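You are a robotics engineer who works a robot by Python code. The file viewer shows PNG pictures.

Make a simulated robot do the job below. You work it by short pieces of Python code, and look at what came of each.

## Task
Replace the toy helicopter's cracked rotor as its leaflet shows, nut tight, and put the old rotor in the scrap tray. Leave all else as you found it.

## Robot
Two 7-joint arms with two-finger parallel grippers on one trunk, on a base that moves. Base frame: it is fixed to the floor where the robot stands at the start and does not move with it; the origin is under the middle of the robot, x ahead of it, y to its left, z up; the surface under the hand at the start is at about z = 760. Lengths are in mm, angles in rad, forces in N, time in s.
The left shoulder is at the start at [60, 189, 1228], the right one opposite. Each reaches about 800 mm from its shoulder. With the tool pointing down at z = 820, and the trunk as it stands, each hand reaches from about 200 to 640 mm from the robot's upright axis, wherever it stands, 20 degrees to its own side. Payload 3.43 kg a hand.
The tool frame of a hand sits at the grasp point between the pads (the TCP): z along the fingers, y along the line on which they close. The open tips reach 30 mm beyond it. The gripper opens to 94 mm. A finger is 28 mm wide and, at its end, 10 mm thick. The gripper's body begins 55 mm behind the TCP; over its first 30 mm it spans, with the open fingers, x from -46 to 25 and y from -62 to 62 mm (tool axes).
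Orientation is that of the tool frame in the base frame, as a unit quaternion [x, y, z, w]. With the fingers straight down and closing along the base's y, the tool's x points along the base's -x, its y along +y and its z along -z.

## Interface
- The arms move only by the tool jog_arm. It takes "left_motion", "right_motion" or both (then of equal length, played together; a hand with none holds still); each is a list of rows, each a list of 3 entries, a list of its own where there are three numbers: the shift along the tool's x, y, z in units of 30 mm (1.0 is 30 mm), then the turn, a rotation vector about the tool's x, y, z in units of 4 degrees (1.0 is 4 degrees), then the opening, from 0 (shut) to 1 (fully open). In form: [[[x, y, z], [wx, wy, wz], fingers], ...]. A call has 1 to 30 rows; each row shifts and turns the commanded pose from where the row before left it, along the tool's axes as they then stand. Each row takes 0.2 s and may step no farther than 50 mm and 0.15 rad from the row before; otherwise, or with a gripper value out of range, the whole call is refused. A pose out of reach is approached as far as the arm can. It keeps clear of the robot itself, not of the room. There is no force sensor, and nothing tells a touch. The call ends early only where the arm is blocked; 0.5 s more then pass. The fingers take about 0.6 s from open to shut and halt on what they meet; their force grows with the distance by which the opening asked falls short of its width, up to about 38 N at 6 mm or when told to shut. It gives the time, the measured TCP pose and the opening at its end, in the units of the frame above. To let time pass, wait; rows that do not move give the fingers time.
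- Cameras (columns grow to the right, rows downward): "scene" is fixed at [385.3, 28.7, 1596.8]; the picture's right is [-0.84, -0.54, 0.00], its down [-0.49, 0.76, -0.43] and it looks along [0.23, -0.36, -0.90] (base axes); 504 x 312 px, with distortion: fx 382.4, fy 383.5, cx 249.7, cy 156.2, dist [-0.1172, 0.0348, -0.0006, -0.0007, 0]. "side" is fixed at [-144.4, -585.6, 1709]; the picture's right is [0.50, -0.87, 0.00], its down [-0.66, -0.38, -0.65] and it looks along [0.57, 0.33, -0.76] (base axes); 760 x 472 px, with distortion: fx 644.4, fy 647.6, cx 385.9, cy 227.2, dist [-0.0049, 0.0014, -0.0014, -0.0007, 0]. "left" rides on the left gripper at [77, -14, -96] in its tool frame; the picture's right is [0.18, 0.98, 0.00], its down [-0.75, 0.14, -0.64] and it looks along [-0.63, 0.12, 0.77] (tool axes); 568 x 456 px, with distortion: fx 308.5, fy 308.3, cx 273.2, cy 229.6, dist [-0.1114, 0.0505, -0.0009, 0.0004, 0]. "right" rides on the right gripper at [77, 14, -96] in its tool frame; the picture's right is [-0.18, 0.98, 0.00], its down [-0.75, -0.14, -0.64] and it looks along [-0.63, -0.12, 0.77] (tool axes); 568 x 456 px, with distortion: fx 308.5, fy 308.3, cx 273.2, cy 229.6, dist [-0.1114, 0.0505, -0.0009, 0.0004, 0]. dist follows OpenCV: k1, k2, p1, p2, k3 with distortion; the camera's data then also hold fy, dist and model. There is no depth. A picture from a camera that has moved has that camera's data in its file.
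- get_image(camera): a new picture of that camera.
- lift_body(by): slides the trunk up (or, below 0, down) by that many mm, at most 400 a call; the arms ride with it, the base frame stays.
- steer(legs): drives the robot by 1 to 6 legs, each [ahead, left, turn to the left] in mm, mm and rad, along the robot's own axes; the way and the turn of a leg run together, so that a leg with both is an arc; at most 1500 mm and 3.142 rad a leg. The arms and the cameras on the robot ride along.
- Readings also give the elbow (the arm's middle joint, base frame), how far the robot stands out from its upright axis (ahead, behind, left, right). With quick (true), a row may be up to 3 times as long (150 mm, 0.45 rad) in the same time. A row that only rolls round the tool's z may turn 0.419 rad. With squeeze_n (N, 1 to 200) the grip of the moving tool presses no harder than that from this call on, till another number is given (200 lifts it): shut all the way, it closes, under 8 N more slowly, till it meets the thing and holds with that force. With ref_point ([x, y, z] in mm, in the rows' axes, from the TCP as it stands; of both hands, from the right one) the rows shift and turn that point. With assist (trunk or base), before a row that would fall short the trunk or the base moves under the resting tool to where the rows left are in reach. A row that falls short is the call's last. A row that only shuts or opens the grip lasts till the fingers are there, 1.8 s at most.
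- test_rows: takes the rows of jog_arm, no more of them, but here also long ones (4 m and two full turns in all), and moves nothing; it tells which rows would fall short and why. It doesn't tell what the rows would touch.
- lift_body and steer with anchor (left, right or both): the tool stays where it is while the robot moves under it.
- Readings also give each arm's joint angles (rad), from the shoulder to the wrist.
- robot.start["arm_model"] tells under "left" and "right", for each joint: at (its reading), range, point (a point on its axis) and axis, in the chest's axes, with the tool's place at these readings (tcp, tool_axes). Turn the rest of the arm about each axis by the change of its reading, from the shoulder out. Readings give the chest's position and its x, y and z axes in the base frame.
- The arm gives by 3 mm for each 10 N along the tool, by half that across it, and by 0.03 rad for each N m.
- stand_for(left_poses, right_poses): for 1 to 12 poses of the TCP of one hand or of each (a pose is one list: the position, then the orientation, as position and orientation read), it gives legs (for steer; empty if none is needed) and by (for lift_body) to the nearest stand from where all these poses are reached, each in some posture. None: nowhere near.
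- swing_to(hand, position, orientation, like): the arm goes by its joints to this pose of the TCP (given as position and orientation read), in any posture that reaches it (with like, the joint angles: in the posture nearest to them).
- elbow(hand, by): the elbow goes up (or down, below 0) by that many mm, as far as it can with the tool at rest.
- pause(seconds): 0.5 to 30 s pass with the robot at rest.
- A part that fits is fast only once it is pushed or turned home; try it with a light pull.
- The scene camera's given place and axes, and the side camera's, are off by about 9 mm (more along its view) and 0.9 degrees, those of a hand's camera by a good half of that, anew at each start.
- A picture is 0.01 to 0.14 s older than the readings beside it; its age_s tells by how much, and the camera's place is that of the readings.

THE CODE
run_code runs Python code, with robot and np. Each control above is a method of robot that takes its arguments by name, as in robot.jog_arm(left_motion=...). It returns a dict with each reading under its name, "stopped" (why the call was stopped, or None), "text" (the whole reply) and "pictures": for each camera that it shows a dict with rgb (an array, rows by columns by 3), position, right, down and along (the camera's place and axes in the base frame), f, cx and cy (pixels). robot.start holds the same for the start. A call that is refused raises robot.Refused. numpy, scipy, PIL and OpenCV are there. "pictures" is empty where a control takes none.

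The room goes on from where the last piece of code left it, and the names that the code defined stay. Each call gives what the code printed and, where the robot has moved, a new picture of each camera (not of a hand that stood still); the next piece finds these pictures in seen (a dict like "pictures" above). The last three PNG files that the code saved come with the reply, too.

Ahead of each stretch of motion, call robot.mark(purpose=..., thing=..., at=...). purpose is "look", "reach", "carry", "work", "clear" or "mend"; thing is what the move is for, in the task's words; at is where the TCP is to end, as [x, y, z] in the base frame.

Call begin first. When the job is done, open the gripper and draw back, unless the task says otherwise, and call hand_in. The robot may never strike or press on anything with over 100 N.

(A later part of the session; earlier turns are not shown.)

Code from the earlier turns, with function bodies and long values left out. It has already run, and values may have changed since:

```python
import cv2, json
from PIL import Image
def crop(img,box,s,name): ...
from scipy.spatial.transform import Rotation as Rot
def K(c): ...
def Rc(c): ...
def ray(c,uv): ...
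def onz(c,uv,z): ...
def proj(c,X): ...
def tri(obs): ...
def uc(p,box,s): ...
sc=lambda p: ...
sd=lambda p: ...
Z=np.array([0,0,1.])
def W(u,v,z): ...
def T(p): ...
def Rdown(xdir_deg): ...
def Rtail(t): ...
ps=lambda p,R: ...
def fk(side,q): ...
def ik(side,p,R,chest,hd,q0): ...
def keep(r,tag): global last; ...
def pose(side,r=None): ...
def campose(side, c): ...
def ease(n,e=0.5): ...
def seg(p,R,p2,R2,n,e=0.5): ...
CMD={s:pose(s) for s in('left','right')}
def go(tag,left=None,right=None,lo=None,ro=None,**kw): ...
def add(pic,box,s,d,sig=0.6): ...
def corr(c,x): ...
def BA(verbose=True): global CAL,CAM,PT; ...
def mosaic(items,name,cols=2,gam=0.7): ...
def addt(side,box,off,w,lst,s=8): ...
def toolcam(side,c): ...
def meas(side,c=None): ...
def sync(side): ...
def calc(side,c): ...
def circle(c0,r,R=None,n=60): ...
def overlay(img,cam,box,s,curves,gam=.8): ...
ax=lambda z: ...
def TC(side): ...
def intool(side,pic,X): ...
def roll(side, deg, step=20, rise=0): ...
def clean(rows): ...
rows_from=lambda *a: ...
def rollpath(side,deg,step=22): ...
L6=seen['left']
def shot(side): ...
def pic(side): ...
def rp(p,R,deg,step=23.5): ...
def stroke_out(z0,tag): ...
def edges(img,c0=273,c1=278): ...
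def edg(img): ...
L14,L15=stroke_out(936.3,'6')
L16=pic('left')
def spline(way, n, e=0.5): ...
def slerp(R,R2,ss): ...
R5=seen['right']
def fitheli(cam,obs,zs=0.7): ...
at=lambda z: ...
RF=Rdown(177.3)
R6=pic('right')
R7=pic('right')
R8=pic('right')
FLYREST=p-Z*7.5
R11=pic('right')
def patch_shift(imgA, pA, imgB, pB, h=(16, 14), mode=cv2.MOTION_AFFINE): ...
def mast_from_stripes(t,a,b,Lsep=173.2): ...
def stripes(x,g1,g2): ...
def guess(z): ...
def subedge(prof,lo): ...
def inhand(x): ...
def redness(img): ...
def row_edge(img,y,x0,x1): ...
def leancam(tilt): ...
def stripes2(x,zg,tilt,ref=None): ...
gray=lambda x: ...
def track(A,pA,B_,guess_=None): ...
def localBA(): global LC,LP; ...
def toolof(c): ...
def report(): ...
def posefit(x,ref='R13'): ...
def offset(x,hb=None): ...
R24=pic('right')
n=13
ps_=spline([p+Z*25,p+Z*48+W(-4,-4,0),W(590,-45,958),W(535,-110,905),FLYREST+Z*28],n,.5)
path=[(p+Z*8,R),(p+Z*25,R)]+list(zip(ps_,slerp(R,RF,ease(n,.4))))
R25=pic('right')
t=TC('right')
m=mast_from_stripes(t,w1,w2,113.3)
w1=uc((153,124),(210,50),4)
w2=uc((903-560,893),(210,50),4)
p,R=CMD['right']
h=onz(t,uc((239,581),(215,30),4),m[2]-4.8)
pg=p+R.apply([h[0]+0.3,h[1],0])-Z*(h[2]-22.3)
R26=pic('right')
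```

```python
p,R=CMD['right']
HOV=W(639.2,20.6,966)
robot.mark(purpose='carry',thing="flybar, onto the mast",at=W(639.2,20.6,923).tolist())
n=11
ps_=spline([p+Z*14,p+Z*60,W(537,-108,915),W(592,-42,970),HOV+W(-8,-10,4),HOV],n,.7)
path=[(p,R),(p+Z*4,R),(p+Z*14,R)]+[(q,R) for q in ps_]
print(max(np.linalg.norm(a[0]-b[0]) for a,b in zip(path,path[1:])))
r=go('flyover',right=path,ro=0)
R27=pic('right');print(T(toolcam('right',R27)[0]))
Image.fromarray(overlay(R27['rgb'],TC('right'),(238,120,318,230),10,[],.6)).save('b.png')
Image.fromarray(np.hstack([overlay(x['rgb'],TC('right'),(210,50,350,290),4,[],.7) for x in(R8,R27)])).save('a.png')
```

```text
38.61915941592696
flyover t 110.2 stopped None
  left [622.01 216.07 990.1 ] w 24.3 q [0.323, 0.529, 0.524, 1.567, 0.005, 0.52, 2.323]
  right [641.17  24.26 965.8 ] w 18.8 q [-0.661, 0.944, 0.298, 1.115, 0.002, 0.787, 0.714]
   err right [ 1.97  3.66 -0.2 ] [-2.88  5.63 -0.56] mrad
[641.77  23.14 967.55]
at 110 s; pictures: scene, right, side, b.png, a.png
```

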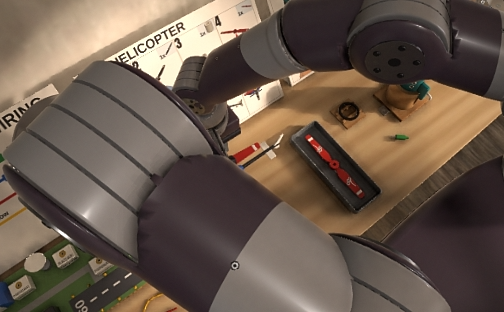

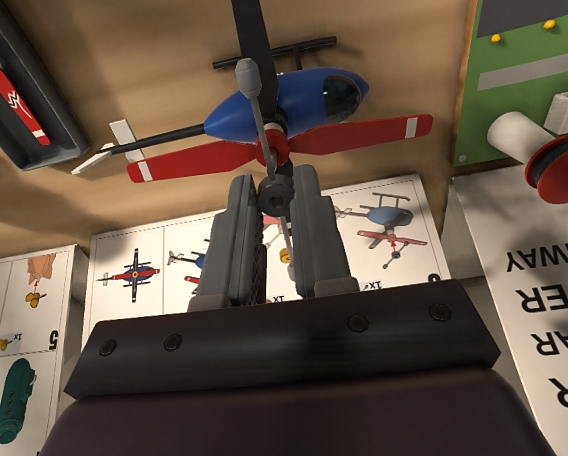

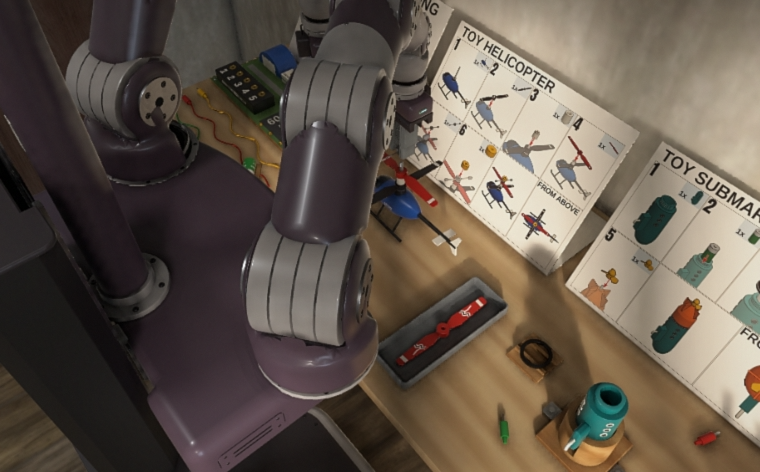

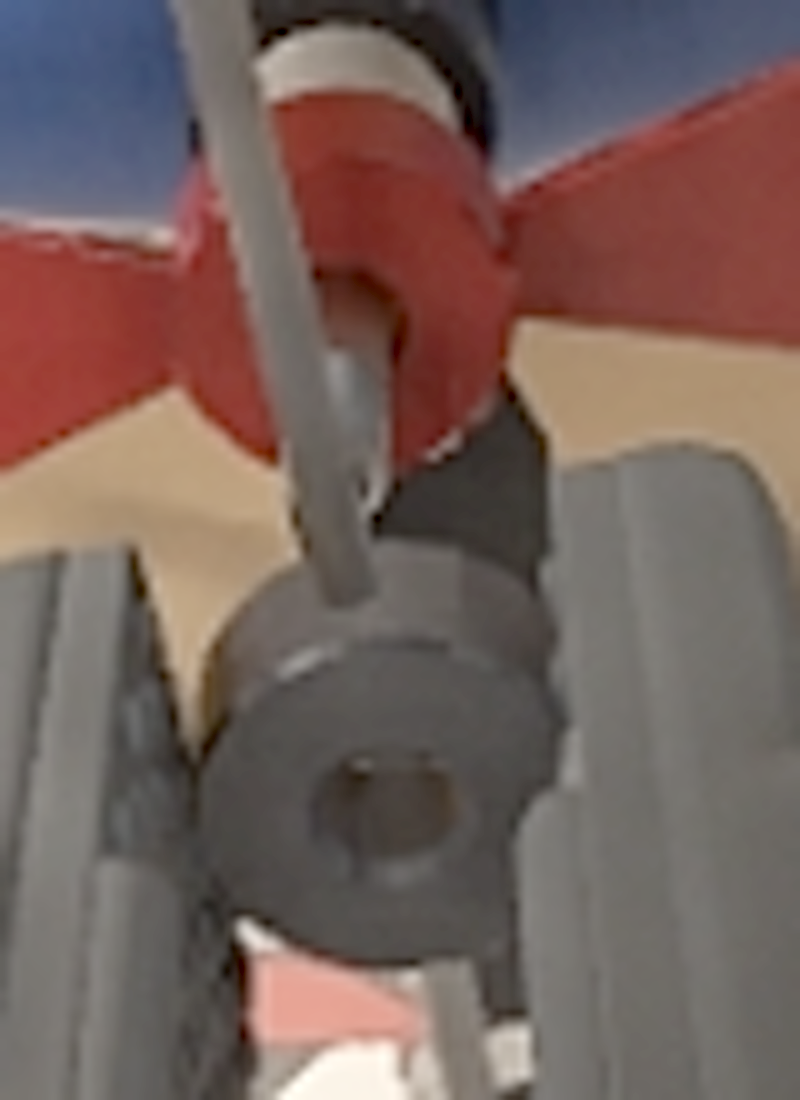

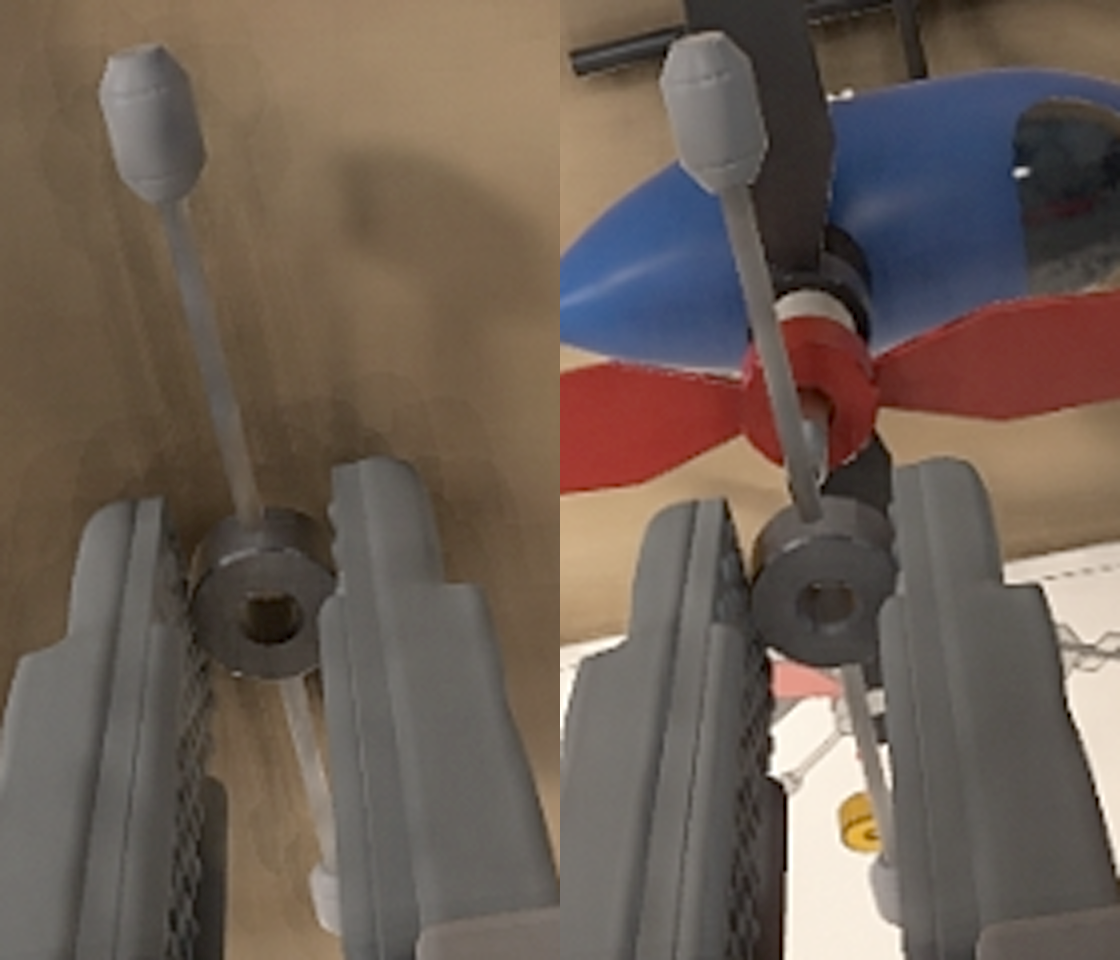

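```python
def white_centroid(img,g,h=(13,16)):
    x0,y0=int(g[0]-h[0]),int(g[1]-h[1]);a=img[y0:y0+2*h[1]+1,x0:x0+2*h[0]+1].astype(float)
    b=cv2.resize(a,None,fx=6,fy=6,interpolation=cv2.INTER_CUBIC)[...,2]
    c0=b[b.shape[0]//2-4:b.shape[0]//2+5,b.shape[1]//2-4:b.shape[1]//2+5].mean();lo=np.percentile(b,15)
    m=(b>lo+.6*(c0-lo)).astype(np.uint8);m=cv2.morphologyEx(m,cv2.MORPH_OPEN,np.ones((13,13),np.uint8))
    n_,lab=cv2.connectedComponents(m);k=lab[b.shape[0]//2,b.shape[1]//2];yy,xx=np.nonzero(lab==k)
    return np.array([x0+(xx.mean()+.5)/6-.5,y0+(yy.mean()+.5)/6-.5]),len(xx)/36
def redmid(x,g1,g2):
    (a,n1),(b,n2)=white_centroid(x['rgb'],g1),white_centroid(x['rgb'],g2)
    m=mast_from_stripes(TC('right'),a,b,172.7);print(a,b,round(n1),round(n2),'mid',m);return m
m5=redmid(R5,(149,175),(418,131));m6=redmid(R6,(127,213),(447,160));m7=redmid(R7,(131,207),(442,154));m27=redmid(R27,(144,171),(410,127))
t=TC('right')
print('R5 tip',onz(t,uc((420,768),(243,110),12),m5[2]-26.1),'hub',onz(t,uc((414,655),(243,110),12),m5[2]-15.3))
print('R6 tip',onz(t,uc((455,742),(228,135),9),m6[2]-26.1),'hub',onz(t,uc((448,622),(228,135),9),m6[2]-15.3))
print('R7 tip',onz(t,uc((452,662),(228,135),9),m7[2]-26.1))
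print('R27 redhub',onz(t,uc((345,318),(238,120),10),m27[2]-5.7),'tip',onz(t,uc((345,487),(238,120),10),m27[2]-26.1))
hubR6=np.array(uc((448,622),(228,135),9));wR6=np.array([248.5,81.5])
for nm,x,gh,gw in(('R7',R7,(277,203),(248.5,81)),('R8',R8,(277,204),(248,81)),('R27',R27,(276.5,201),(248,78))):
    print(nm,patch_shift(R8['rgb'],np.array([276.6,203.9]),x['rgb'],np.array(gh,float),(11,13),cv2.MOTION_TRANSLATION),patch_shift(R8['rgb'],np.array([248,81.]),x['rgb'],np.array(gw,float),(7,15),cv2.MOTION_TRANSLATION))
Image.fromarray(np.hstack([overlay(x['rgb'],TC('right'),(228,50,268,110),7,[],.7) for x in(R6,R7,R8,R27)])).save('a.png')
Image.fromarray(np.hstack([overlay(x['rgb'],TC('right'),(252,170,302,230),6,[],.55) for x in(R6,R7,R8,R27)])).save('b.png')
```

```text
[148.04 174.65] [417.88 131.16] 160 187 mid [-0.06  0.78 77.46]
[127.71 213.29] [445.89 160.76] 197 245 mid [-1.09  0.35 38.1 ]
[131.21 206.49] [441.07 153.61] 191 239 mid [-0.42  0.38 44.22]
[144.65 170.85] [410.81 127.22] 155 185 mid [ 1.45 -2.32 81.15]
R5 tip [-0.32  0.62 51.36] hub [-0.13  0.51 62.16]
R6 tip [-0.55  0.28 12.  ] hub [-0.66  0.05 22.8 ]
R7 tip [ 0.03  0.32 18.12]
R27 redhub [ 2.17 -2.   75.45] tip [ 1.54 -2.12 55.05]
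Traceback (most recent call last):
  File "code74", line 20, in <module>
    print(nm,patch_shift(R8['rgb'],np.array([276.6,203.9]),x['rgb'],np.array(gh,float),(11,13),cv2.MOTION_TRANSLATION),patch_shift(R8['rgb'],np.array([248,81.]),x['rgb'],np.array(gw,float),(7,15),cv2.MOTION_TRANSLATION))
             ~~~~~~~~~~~^^^^^^^^^^^^^^^^^^^^^^^^^^^^^^^^^^^^^^^^^^^^^^^^^^^^^^^^^^^^^^^^^^^^^^^^^^^^^^^^^^^^^^^^^^^^^^
  File "code55", line 11, in patch_shift
    cc,Wm=cv2.findTransformECC(A,B_,Wm,mode,(3,200,1e-6),None,3)
          ~~~~~~~~~~~~~~~~~~~~^^^^^^^^^^^^^^^^^^^^^^^^^^^^^^^^^^
cv2.error: OpenCV(4.12.0) /io/opencv/modules/video/src/ecc.cpp:589: error: (-7:Iterations do not converge) The algorithm stopped before its convergence. The correlation is going to be minimized. Images may be uncorrelated or non-overlapped in function 'findTransformECC'
at 110 s; pictures: none, as the robot has not moved
```

```python
Image.fromarray(np.hstack([overlay(x['rgb'],TC('right'),(228,50,268,110),7,[],.7) for x in(R6,R7,R8,R27)])).save('a.png')
Image.fromarray(np.hstack([overlay(x['rgb'],TC('right'),(252,170,302,230),6,[],.5) for x in(R6,R7,R8,R27)])).save('b.png')
Image.fromarray(np.hstack([overlay(x['rgb'],TC('right'),(275,250,310,295),8,[],.6) for x in(R6,R7,R8,R27)])).save('c.png')
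```

```text
at 110 s; pictures: a.png, b.png, c.png
```

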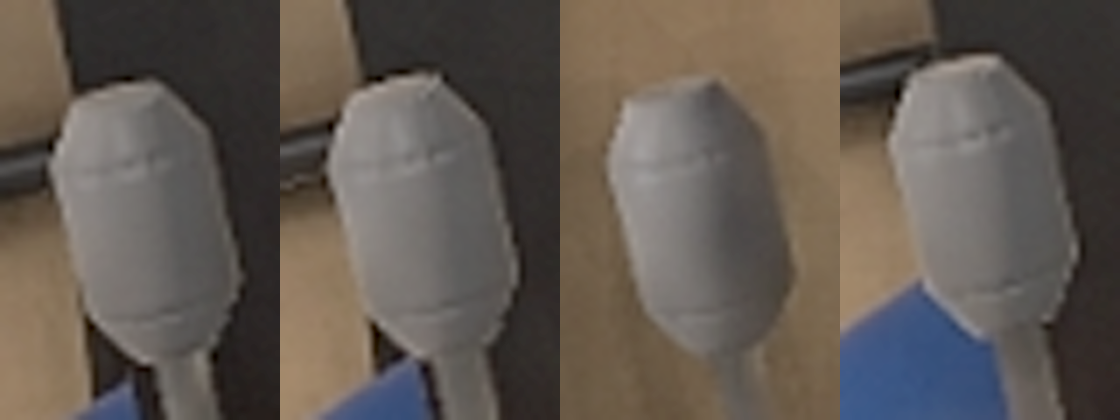

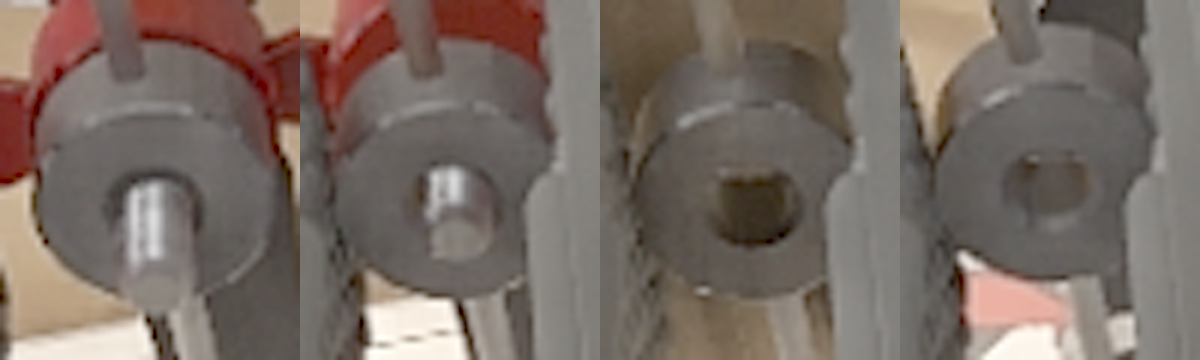

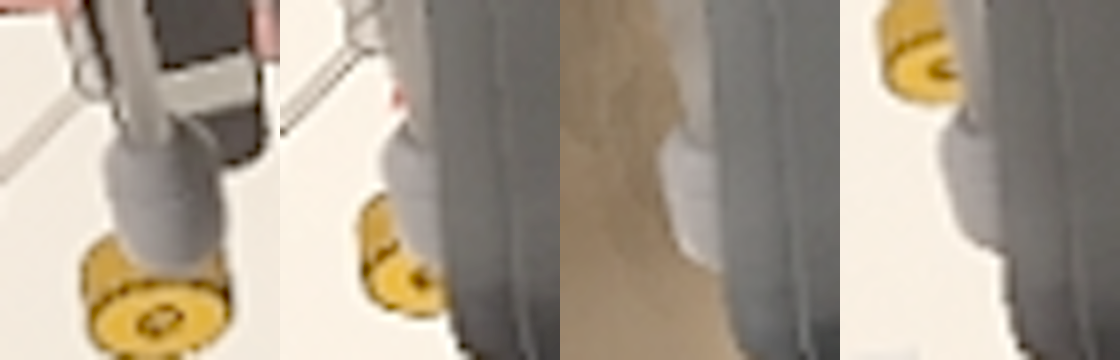

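```python
FH=np.array([0.57,-0.2,33.3])
p,R=CMD['right'];p2=p+R.apply([1.2,-2.0,0])
r=go('flyalign',right=[(p+(p2-p)*.6-Z*4,R),(p2-Z*10,R),(p2-Z*15,R),(p2-Z*18,R),(p2-Z*19,R)])
def flyoff(x,zg):
    g=proj(TC('right'),[[0.5,-86.3,zg],[0.5,86.3,zg]]);m=redmid(x,g[0],g[1]);d=m+[0.3,-0.0,-26.1]-FH;print('tip-hub (tool)',d);return d
R28=pic('right');d=flyoff(R28,62)
Image.fromarray(overlay(R28['rgb'],TC('right'),(238,125,318,230),10,[],.6)).save('b.png')
```

```text
flyalign t 111.6 stopped None
  left [621.98 216.17 990.1 ] w 24.3 q [0.323, 0.529, 0.524, 1.567, 0.005, 0.52, 2.323]
  right [639.69  18.08 947.  ] w 18.8 q [-0.658, 0.972, 0.316, 1.11, 0.002, 0.747, 0.71]
   err right [ 1.79 -0.58  0.  ] [-2.88  5.63 -2.52] mrad
[141.66 186.84] [430.11 141.46] 174 208 mid [ 0.04  1.87 61.76]
tip-hub (tool) [-0.23  2.07  2.36]
at 112 s; pictures: scene, right, side, b.png
```

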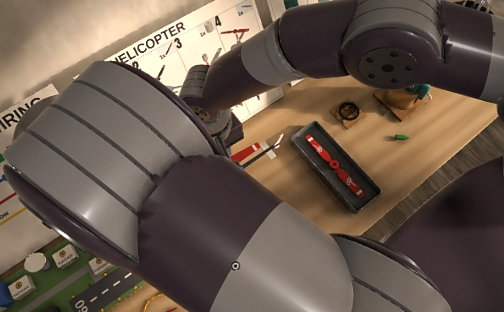

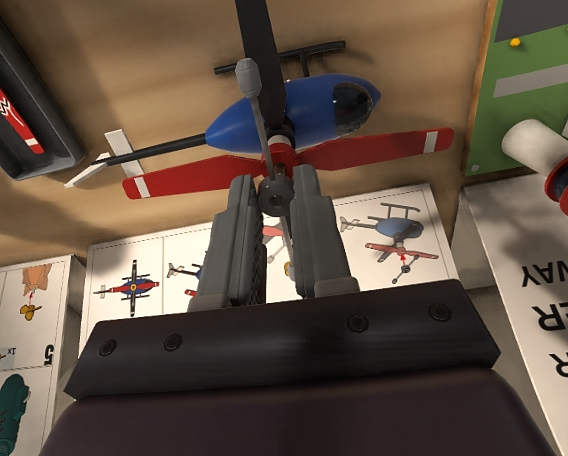

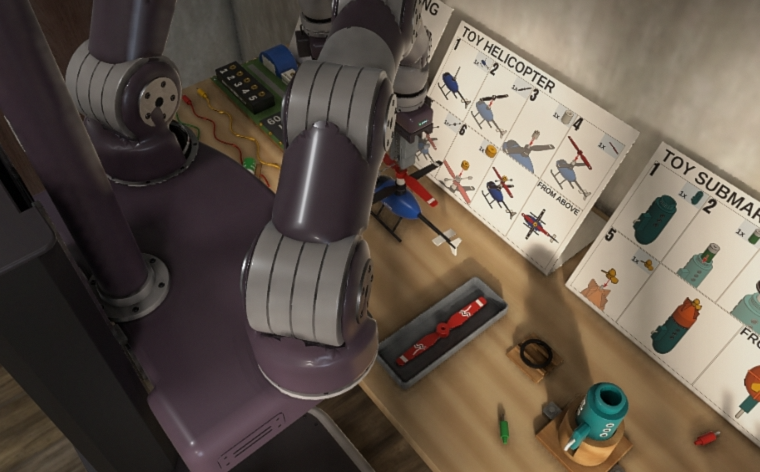

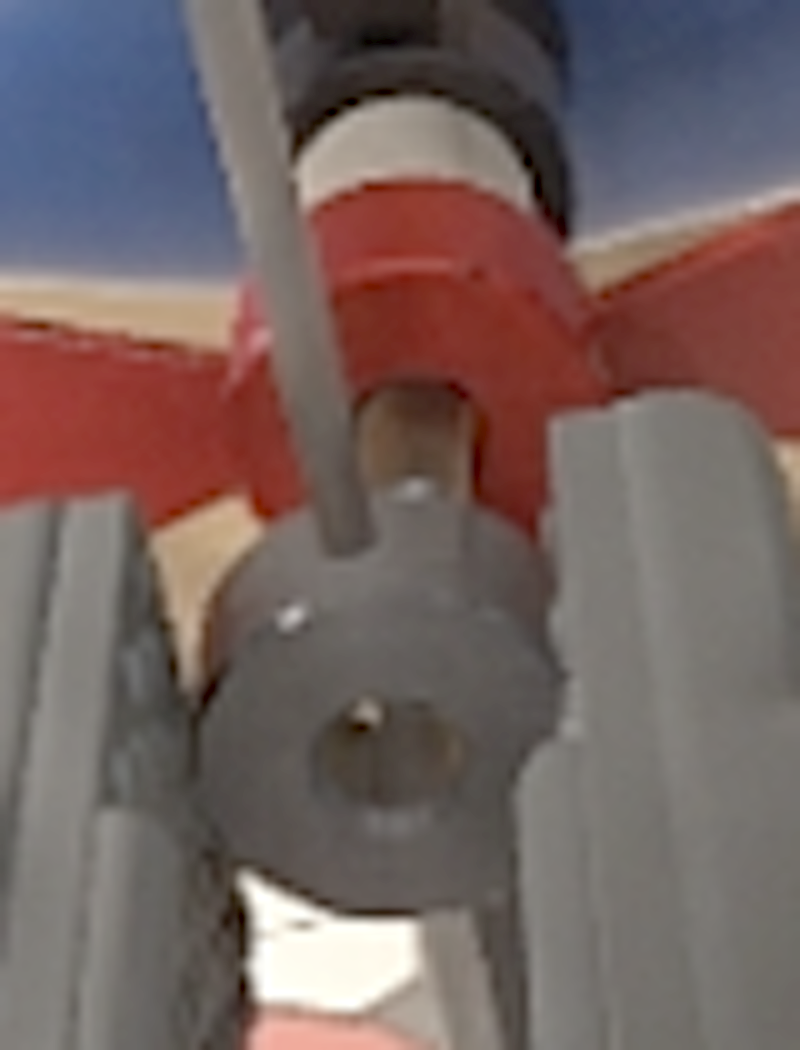

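```python
p,R=CMD['right'];p2=p+R.apply([-0.1,1.15,0])-Z*0.6
r=go('flyalign2',right=seg(p,R,p2,R,2,0))
R29=pic('right');d=flyoff(R29,61)
```

```text
flyalign2 t 112.5 stopped None
  left [621.94 216.26 990.1 ] w 24.3 q [0.323, 0.529, 0.524, 1.567, 0.005, 0.52, 2.323]
  right [639.64  21.15 947.9 ] w 18.8 q [-0.658, 0.976, 0.312, 1.105, 0.002, 0.75, 0.71]
   err right [1.58 1.34 1.5 ] [-2.58  3.66 -0.56] mrad
[139.58 186.3 ] [428.57 140.67] 178 208 mid [ 0.76  0.85 61.59]
tip-hub (tool) [0.49 1.05 2.19]
at 112 s; pictures: scene, side
```

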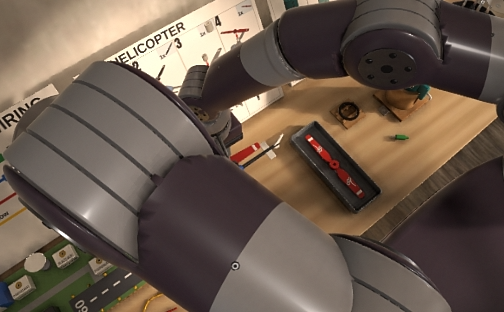

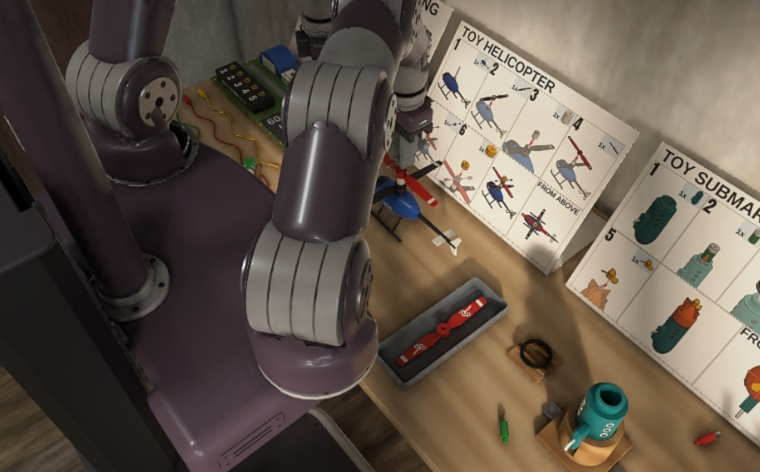

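```python
p,R=CMD['right'];p2=p+R.apply([0.3,0.85,0])-Z*0.7
r=go('flyalign3',right=seg(p,R,p2,R,2,0))
R30=pic('right');d=flyoff(R30,61)
```

```text
flyalign3 t 113.1 stopped None
  left [622.04 216.29 990.  ] w 24.3 q [0.323, 0.529, 0.524, 1.567, 0.005, 0.52, 2.323]
  right [639.33  21.14 945.6 ] w 18.8 q [-0.66, 0.979, 0.312, 1.101, 0.002, 0.75, 0.712]
   err right [ 1.53  0.47 -0.1 ] [-2.58  3.65 -2.52] mrad
[137.86 187.57] [427.22 141.87] 177 208 mid [ 0.52 -0.19 60.84]
tip-hub (tool) [0.25 0.01 1.44]
at 113 s; pictures: scene, side
```

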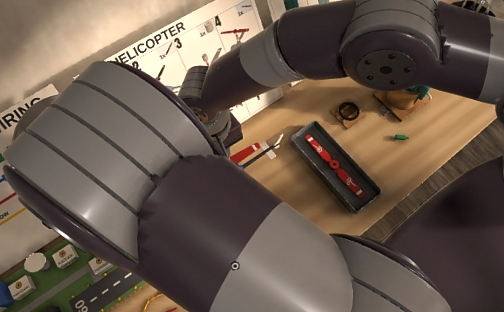

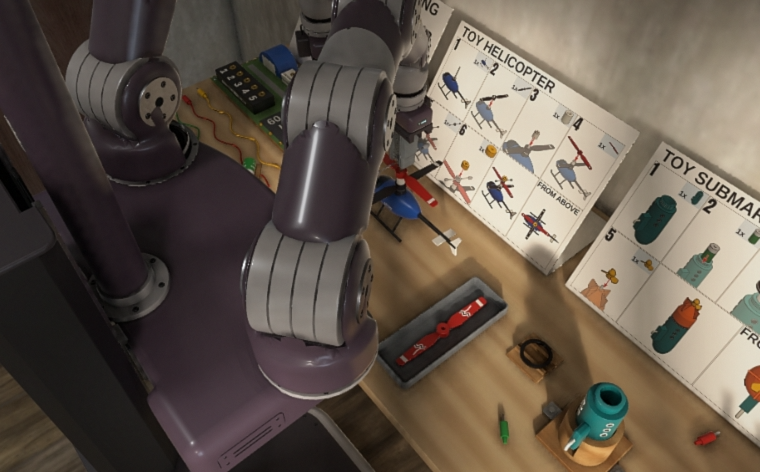

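```python
p,R=CMD['right']
r=go('flytry',right=[(p-Z*d,R) for d in(1,2,3,4,4.5)])
R31=pic('right');d=flyoff(R31,57)
```

```text
flytry t 114.3 stopped None
  left [622.26 216.27 989.9 ] w 24.3 q [0.323, 0.529, 0.524, 1.567, 0.005, 0.522, 2.323]
  right [639.04  21.03 940.3 ] w 18.8 q [-0.66, 0.993, 0.312, 1.093, 0.002, 0.747, 0.714]
   err right [ 1.24  0.37 -0.9 ] [-4.86  5.33 -2.52] mrad
[134.99 192.68] [431.2  146.69] 182 215 mid [ 0.25 -0.14 55.3 ]
tip-hub (tool) [-0.02  0.06 -4.1 ]
at 114 s; pictures: scene, right, side
```

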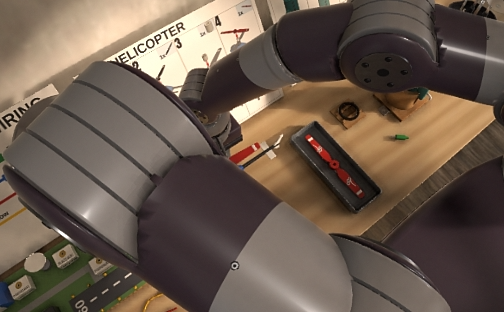

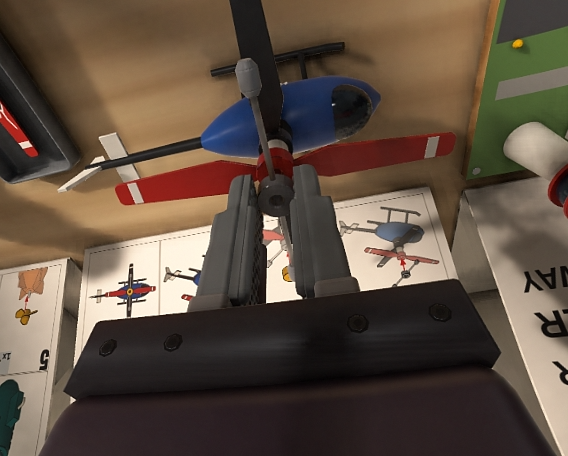

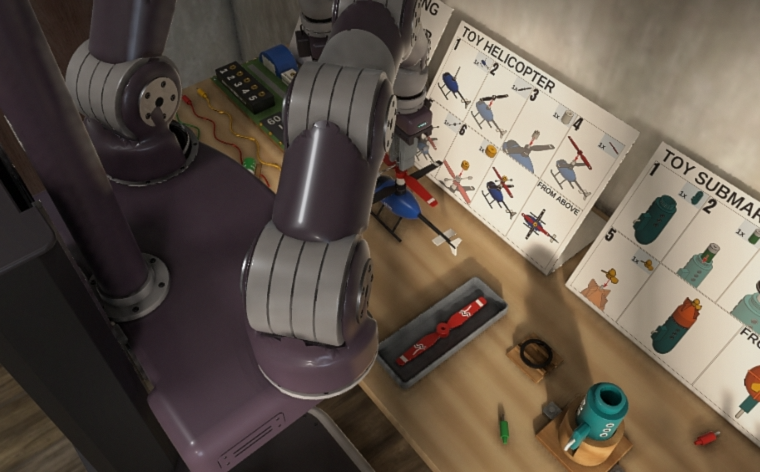

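```python
p,R=CMD['right']
r=go('flyseat',right=[(p-Z*d,R) for d in(3,7,11,14,16,17.5,17.5)])
R32=pic('right');d=flyoff(R32,39.5)
if d[2]<-18.5:
    p,R=CMD['right']
    r=go('flyrel',right=[(p+Z*1.2,R),(p+Z*1.2,R)],ro=[0,.32])
    R33=pic('right')
    Image.fromarray(np.hstack([overlay(x['rgb'],TC('right'),(238,140,318,235),7,[],.6) for x in(R6,R33)])).save('b.png')
```

```text
flyseat t 115.8 stopped None
  left [621.98 216.17 990.1 ] w 24.3 q [0.323, 0.529, 0.524, 1.567, 0.005, 0.522, 2.323]
  right [638.55  22.98 924.4 ] w 18.8 q [-0.66, 1.033, 0.314, 1.068, 0.002, 0.728, 0.712]
   err right [0.75 2.32 0.7 ] [-4.86  5.33 -2.52] mrad
[126.1  207.88] [444.26 159.6 ] 202 246 mid [ 0.26  0.18 39.58]
tip-hub (tool) [ -0.01   0.38 -19.82]
flyrel t 116.5 stopped None
  left [621.98 216.17 990.1 ] w 24.3 q [0.323, 0.529, 0.524, 1.567, 0.005, 0.52, 2.323]
  right [639.96  21.15 924.9 ] w 30.0 q [-0.66, 1.028, 0.316, 1.073, 0.002, 0.726, 0.712]
   err right [2.16 0.49 0.  ] [-4.86  5.33 -0.56] mrad
at 117 s; pictures: scene, right, side, b.png
```

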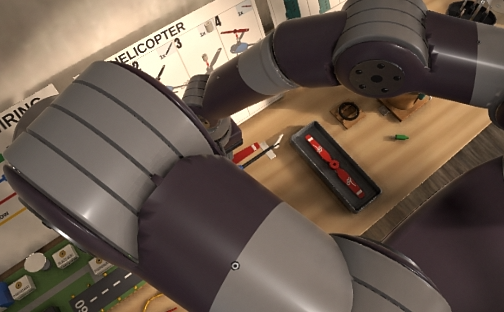

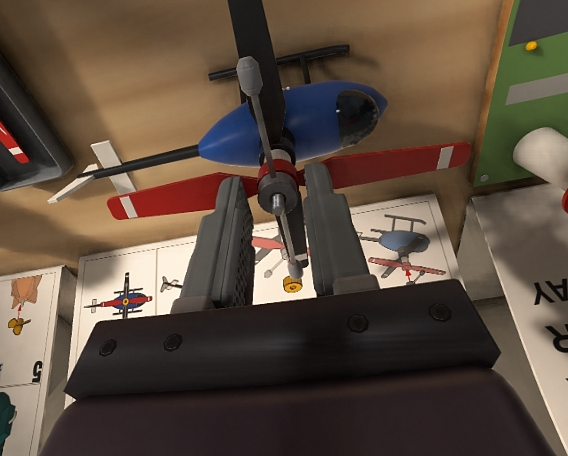

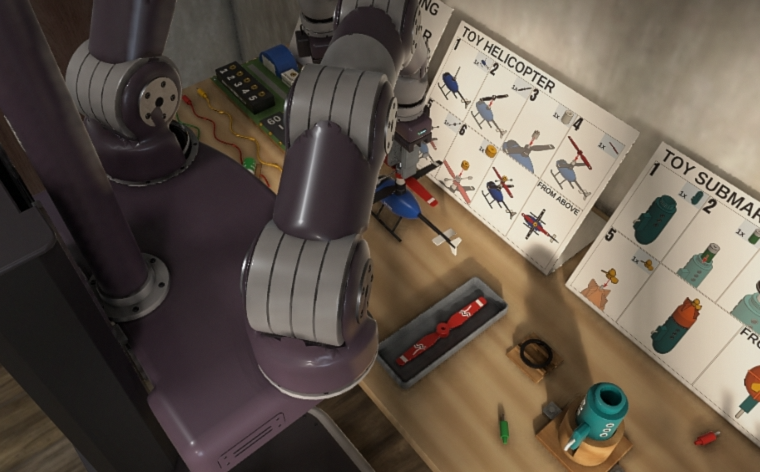

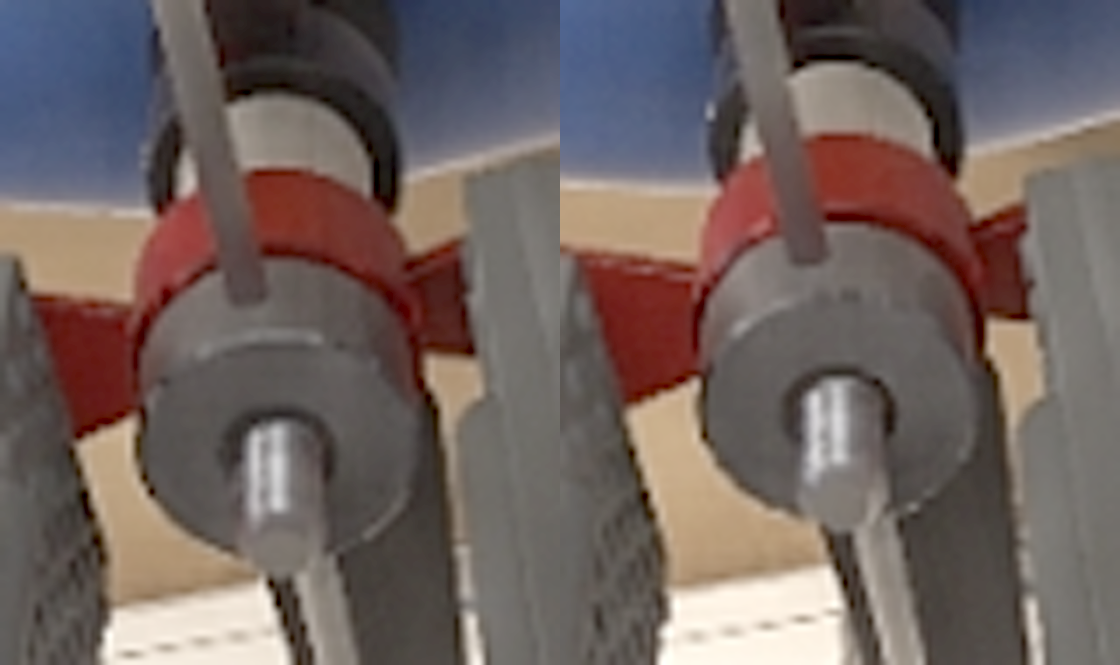

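```python
c=calc('right',R33);print(T(toolcam('right',R33)[0]))
Image.fromarray(overlay(R33['rgb'],c,(40,120,160,230),9,[(PT[k],(0,255,0)) for k in('snr','snf','sfr','sff','boom','rt')],.9)).save('a.png')
```

```text
[640.2   22.04 926.53]
at 117 s; pictures: a.png
```

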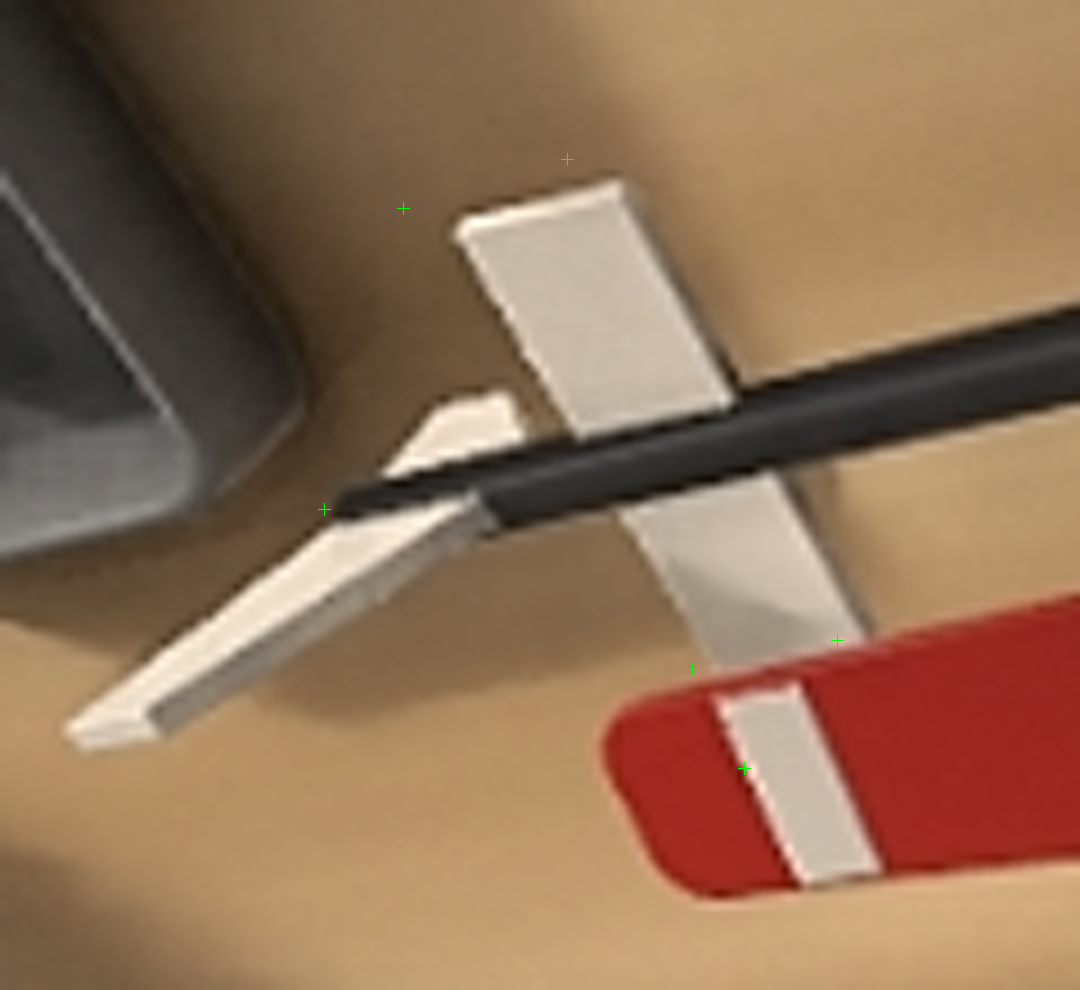

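```python
for k,q in(('snr',(457,233)),('snf',(622,186)),('boom',(338,512))):
    print(k,T(onz(c,uc(q,(40,120),9),PT[k][2])-PT[k]))
RT=Rot.from_euler('z',87.5-90,degrees=True)*Rtail(20);zt=RT.apply([0,0,1])
TAIL=W(633.3,-131.5,822)-15*zt
p,R=CMD['right']
robot.mark(purpose='reach',thing="helicopter's tail (right hand); nut back to the mast (left hand)",at=TAIL.tolist())
n=14
ps_=spline([p+Z*22,p+Z*38+W(0,-12,0),W(636,-70,968),W(634,-145,945),TAIL-75*zt,TAIL-50*zt],n,.3)
path=[(p+Z*8,R),(p+Z*22,R)]+list(zip(ps_,slerp(R,RT,ease(n,.3))))
pl,Rl=CMD['left'];NH=W(640.0,20.5,975)
lp=[(pl,Rl)]*7+seg(pl,Rl,NH,Rl,9,.9)
r=go('totail2',right=path,left=lp,ro=[.32]*2+list(np.linspace(.32,.34,n)),lo=0,squeeze_n=200)
R34=pic('right');L17=pic('left')
crop(R34['rgb'],(215,125,335,265),5,'a.png')
Image.fromarray(overlay(L17['rgb'],TC('left'),(235,105,315,225),9,[],.7)).save('b.png')
```

```text
snr [3.05 3.13 0.  ]
snf [3.2  3.08 0.  ]
boom [0.62 1.   0.  ]
totail2 t 120.8 stopped None
  left [639.68  18.71 975.8 ] w 24.3 q [-0.173, 0.569, 0.534, 1.541, 0.003, 0.496, 2.819]
  right [ 632.74 -153.44  881.5 ] w 32.2 q [-0.168, 0.634, 1.012, 1.077, 0.812, 0.475, -2.096]
   err left [-0.32 -1.79  0.8 ] [-1.99  0.14 -0.11] mrad
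   err right [ 0.41  0.27 -1.58] [-1.18 -0.24 -0.45] mrad
at 121 s; pictures: scene, right, left, side, a.png, b.png
```

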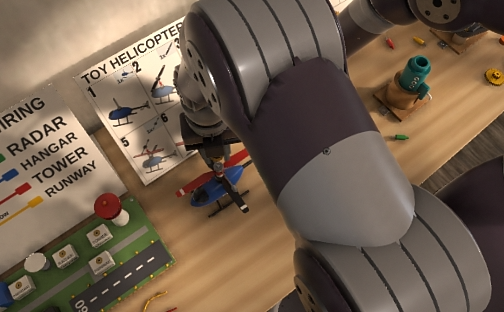

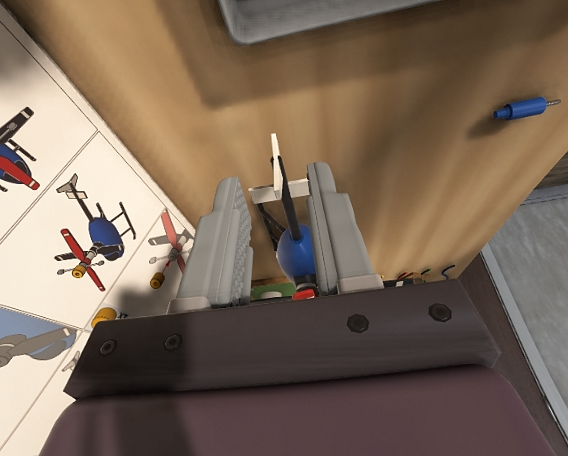

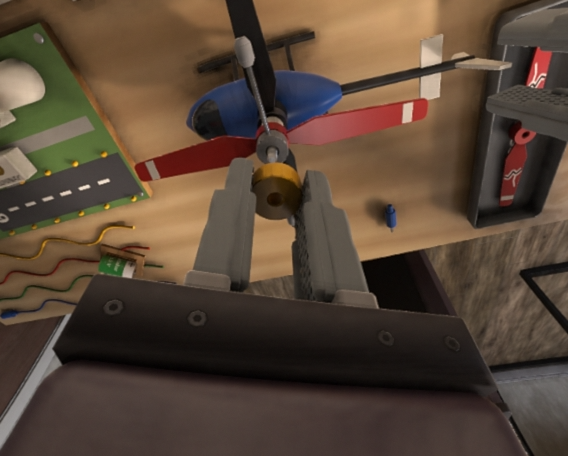

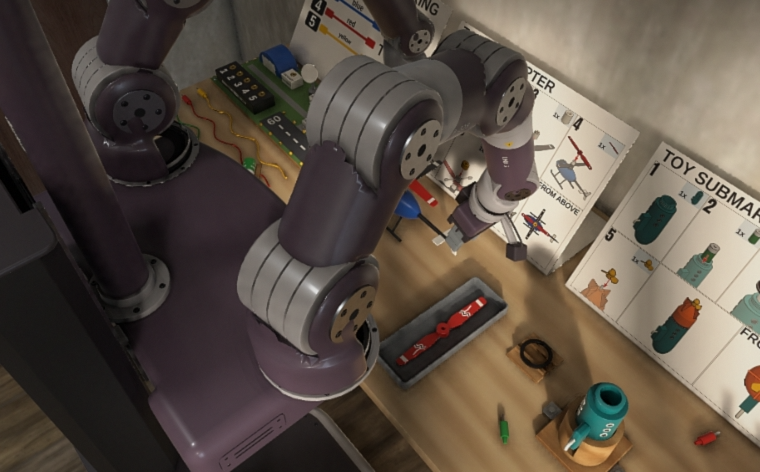

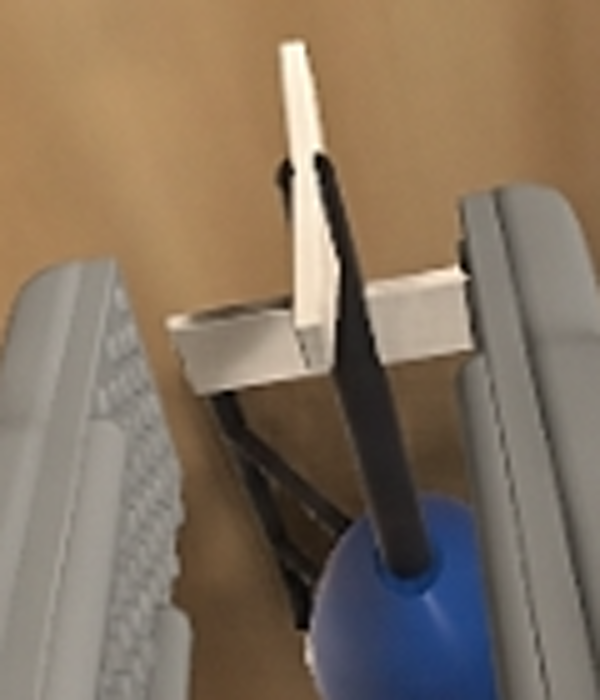

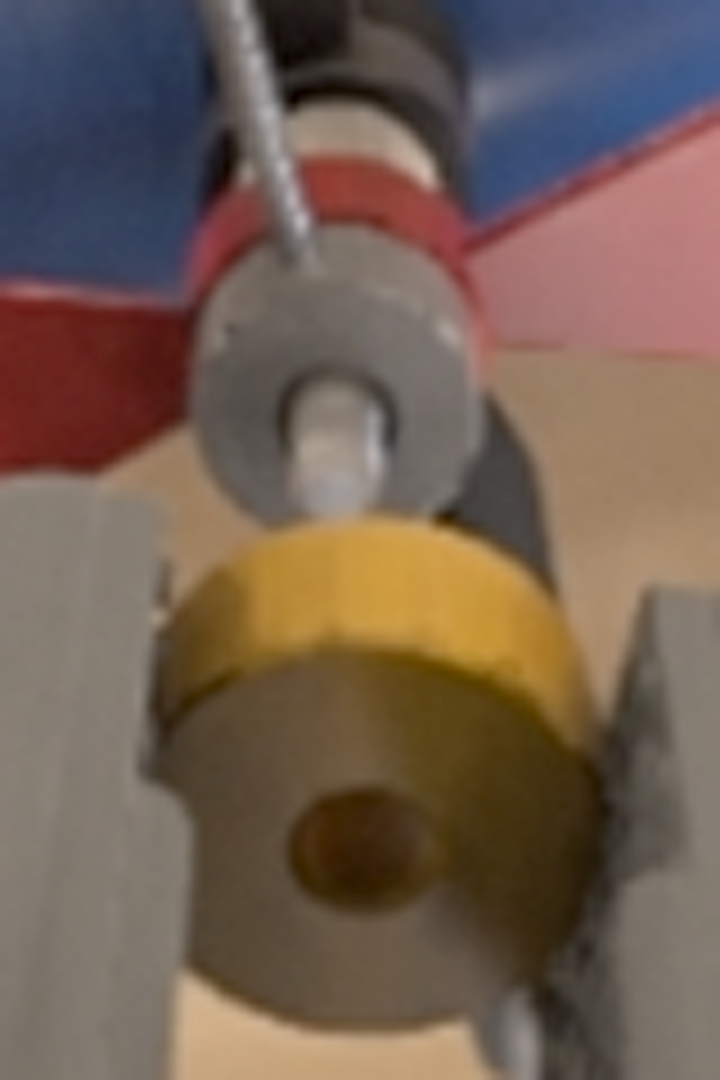

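```python
t=TC('right')
print('boom in tool R3',onz(t,uc((408,252),(215,125),7),63.5),'R34',onz(t,uc((303,170),(215,125),5),63.5))
y=onz(t,uc((303,170),(215,125),5),63.5)[1]
p,R=CMD['right'];pg=TAIL+R.apply([0,y*0.7,0])+Z*1.0
robot.mark(purpose='reach',thing="helicopter's tail, to steady it",at=pg.tolist())
path=seg(p,R,pg,R,5,1)
r=go('tail2',right=path+[path[-1]],ro=list(np.linspace(.33,.2,5))+[0],squeeze_n=25)
L18=pic('left')
def redmidL(x,g1,g2):
    (a,n1),(b,n2)=white_centroid(x['rgb'],g1),white_centroid(x['rgb'],g2)
    m=mast_from_stripes(TC('left'),a,b,172.7);print(a,b,round(n1),round(n2),'mid',m);return m
def gL(z,ang=0):
    a=np.radians(25.3+ang);e=np.array([np.sin(a),np.cos(a),0])*86.3
    return proj(TC('left'),[np.array([0,0,z])-e,np.array([0,0,z])+e])
print(gL(50),gL(57),gL(101),gL(90))
```

```text
boom in tool R3 [ 1.91 -1.57 63.5 ] R34 [ 2.89 -0.01 63.5 ]
tail2 t 122.9 stopped None
  left [639.74  18.84 975.8 ] w 24.3 q [-0.171, 0.578, 0.536, 1.536, 0.003, 0.489, 2.819]
  right [ 633.96 -137.78  834.7 ] w 6.6 q [-0.209, 0.836, 0.965, 0.962, 0.874, 0.44, -2.128]
   err right [ 0.88 -1.16 -2.4 ] [-4.98  4.56  2.05] mrad
[[136.18 202.04]
 [436.72 133.87]] [[140.05 195.53]
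 [431.38 128.56]] [[160.36 161.76]
 [404.33 102.  ]] [[155.85 169.19]
 [410.2  107.71]]
at 123 s; pictures: scene, right, side
```

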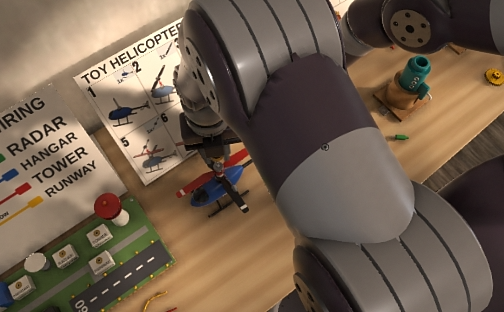

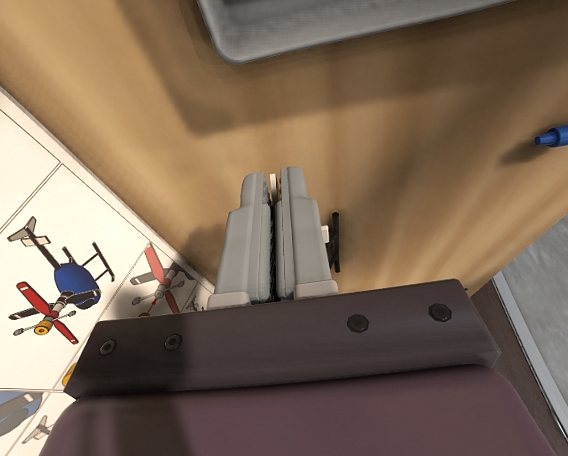

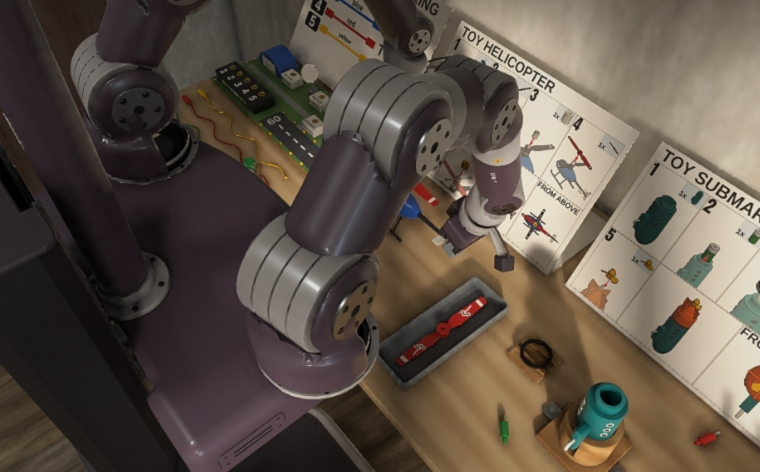

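```python
m6L=redmidL(L6,(136,200),(438,134));m15=redmidL(L15,(139,195),(433,128));m16=redmidL(L16,(160,159),(405,100));m18=redmidL(L18,(153,169),(407,113))
t=TC('left')
print('L6 tip',onz(t,uc((828-562,605),(240,115),7.5),m6L[2]-26.1),'nut',onz(t,uc((822-562,630),(240,115),7.5),m6L[2]-28.9))
print('L16 tip',onz(t,uc((400,490),(225,85),8),m16[2]-26.1),'flyhub',onz(t,uc((404,428),(225,85),8),m16[2]-15.3))
Image.fromarray(np.hstack([overlay(x['rgb'],TC('left'),(240,115,315,225),7.5,[],.7) for x in(L15,L18)])).save('b.png')
```

```text
[137.82 204.33] [438.04 133.72] 281 248 mid [-0.44  0.7  49.58]
[141.37 199.31] [432.46 128.71] 285 237 mid [-0.82  0.5  55.96]
[161.87 165.81] [405.14  99.77] 305 174 mid [-0.43  0.36 99.89]
[155.48 175.52] [407.47 109.8 ] 242 187 mid [-2.94 -0.9  88.92]
L6 tip [ 0.79  0.09 23.48] nut [ 0.72 -0.27 20.68]
L16 tip [ 2.66 -0.58 73.79] flyhub [ 2.95 -0.34 84.59]
at 123 s; pictures: b.png
```

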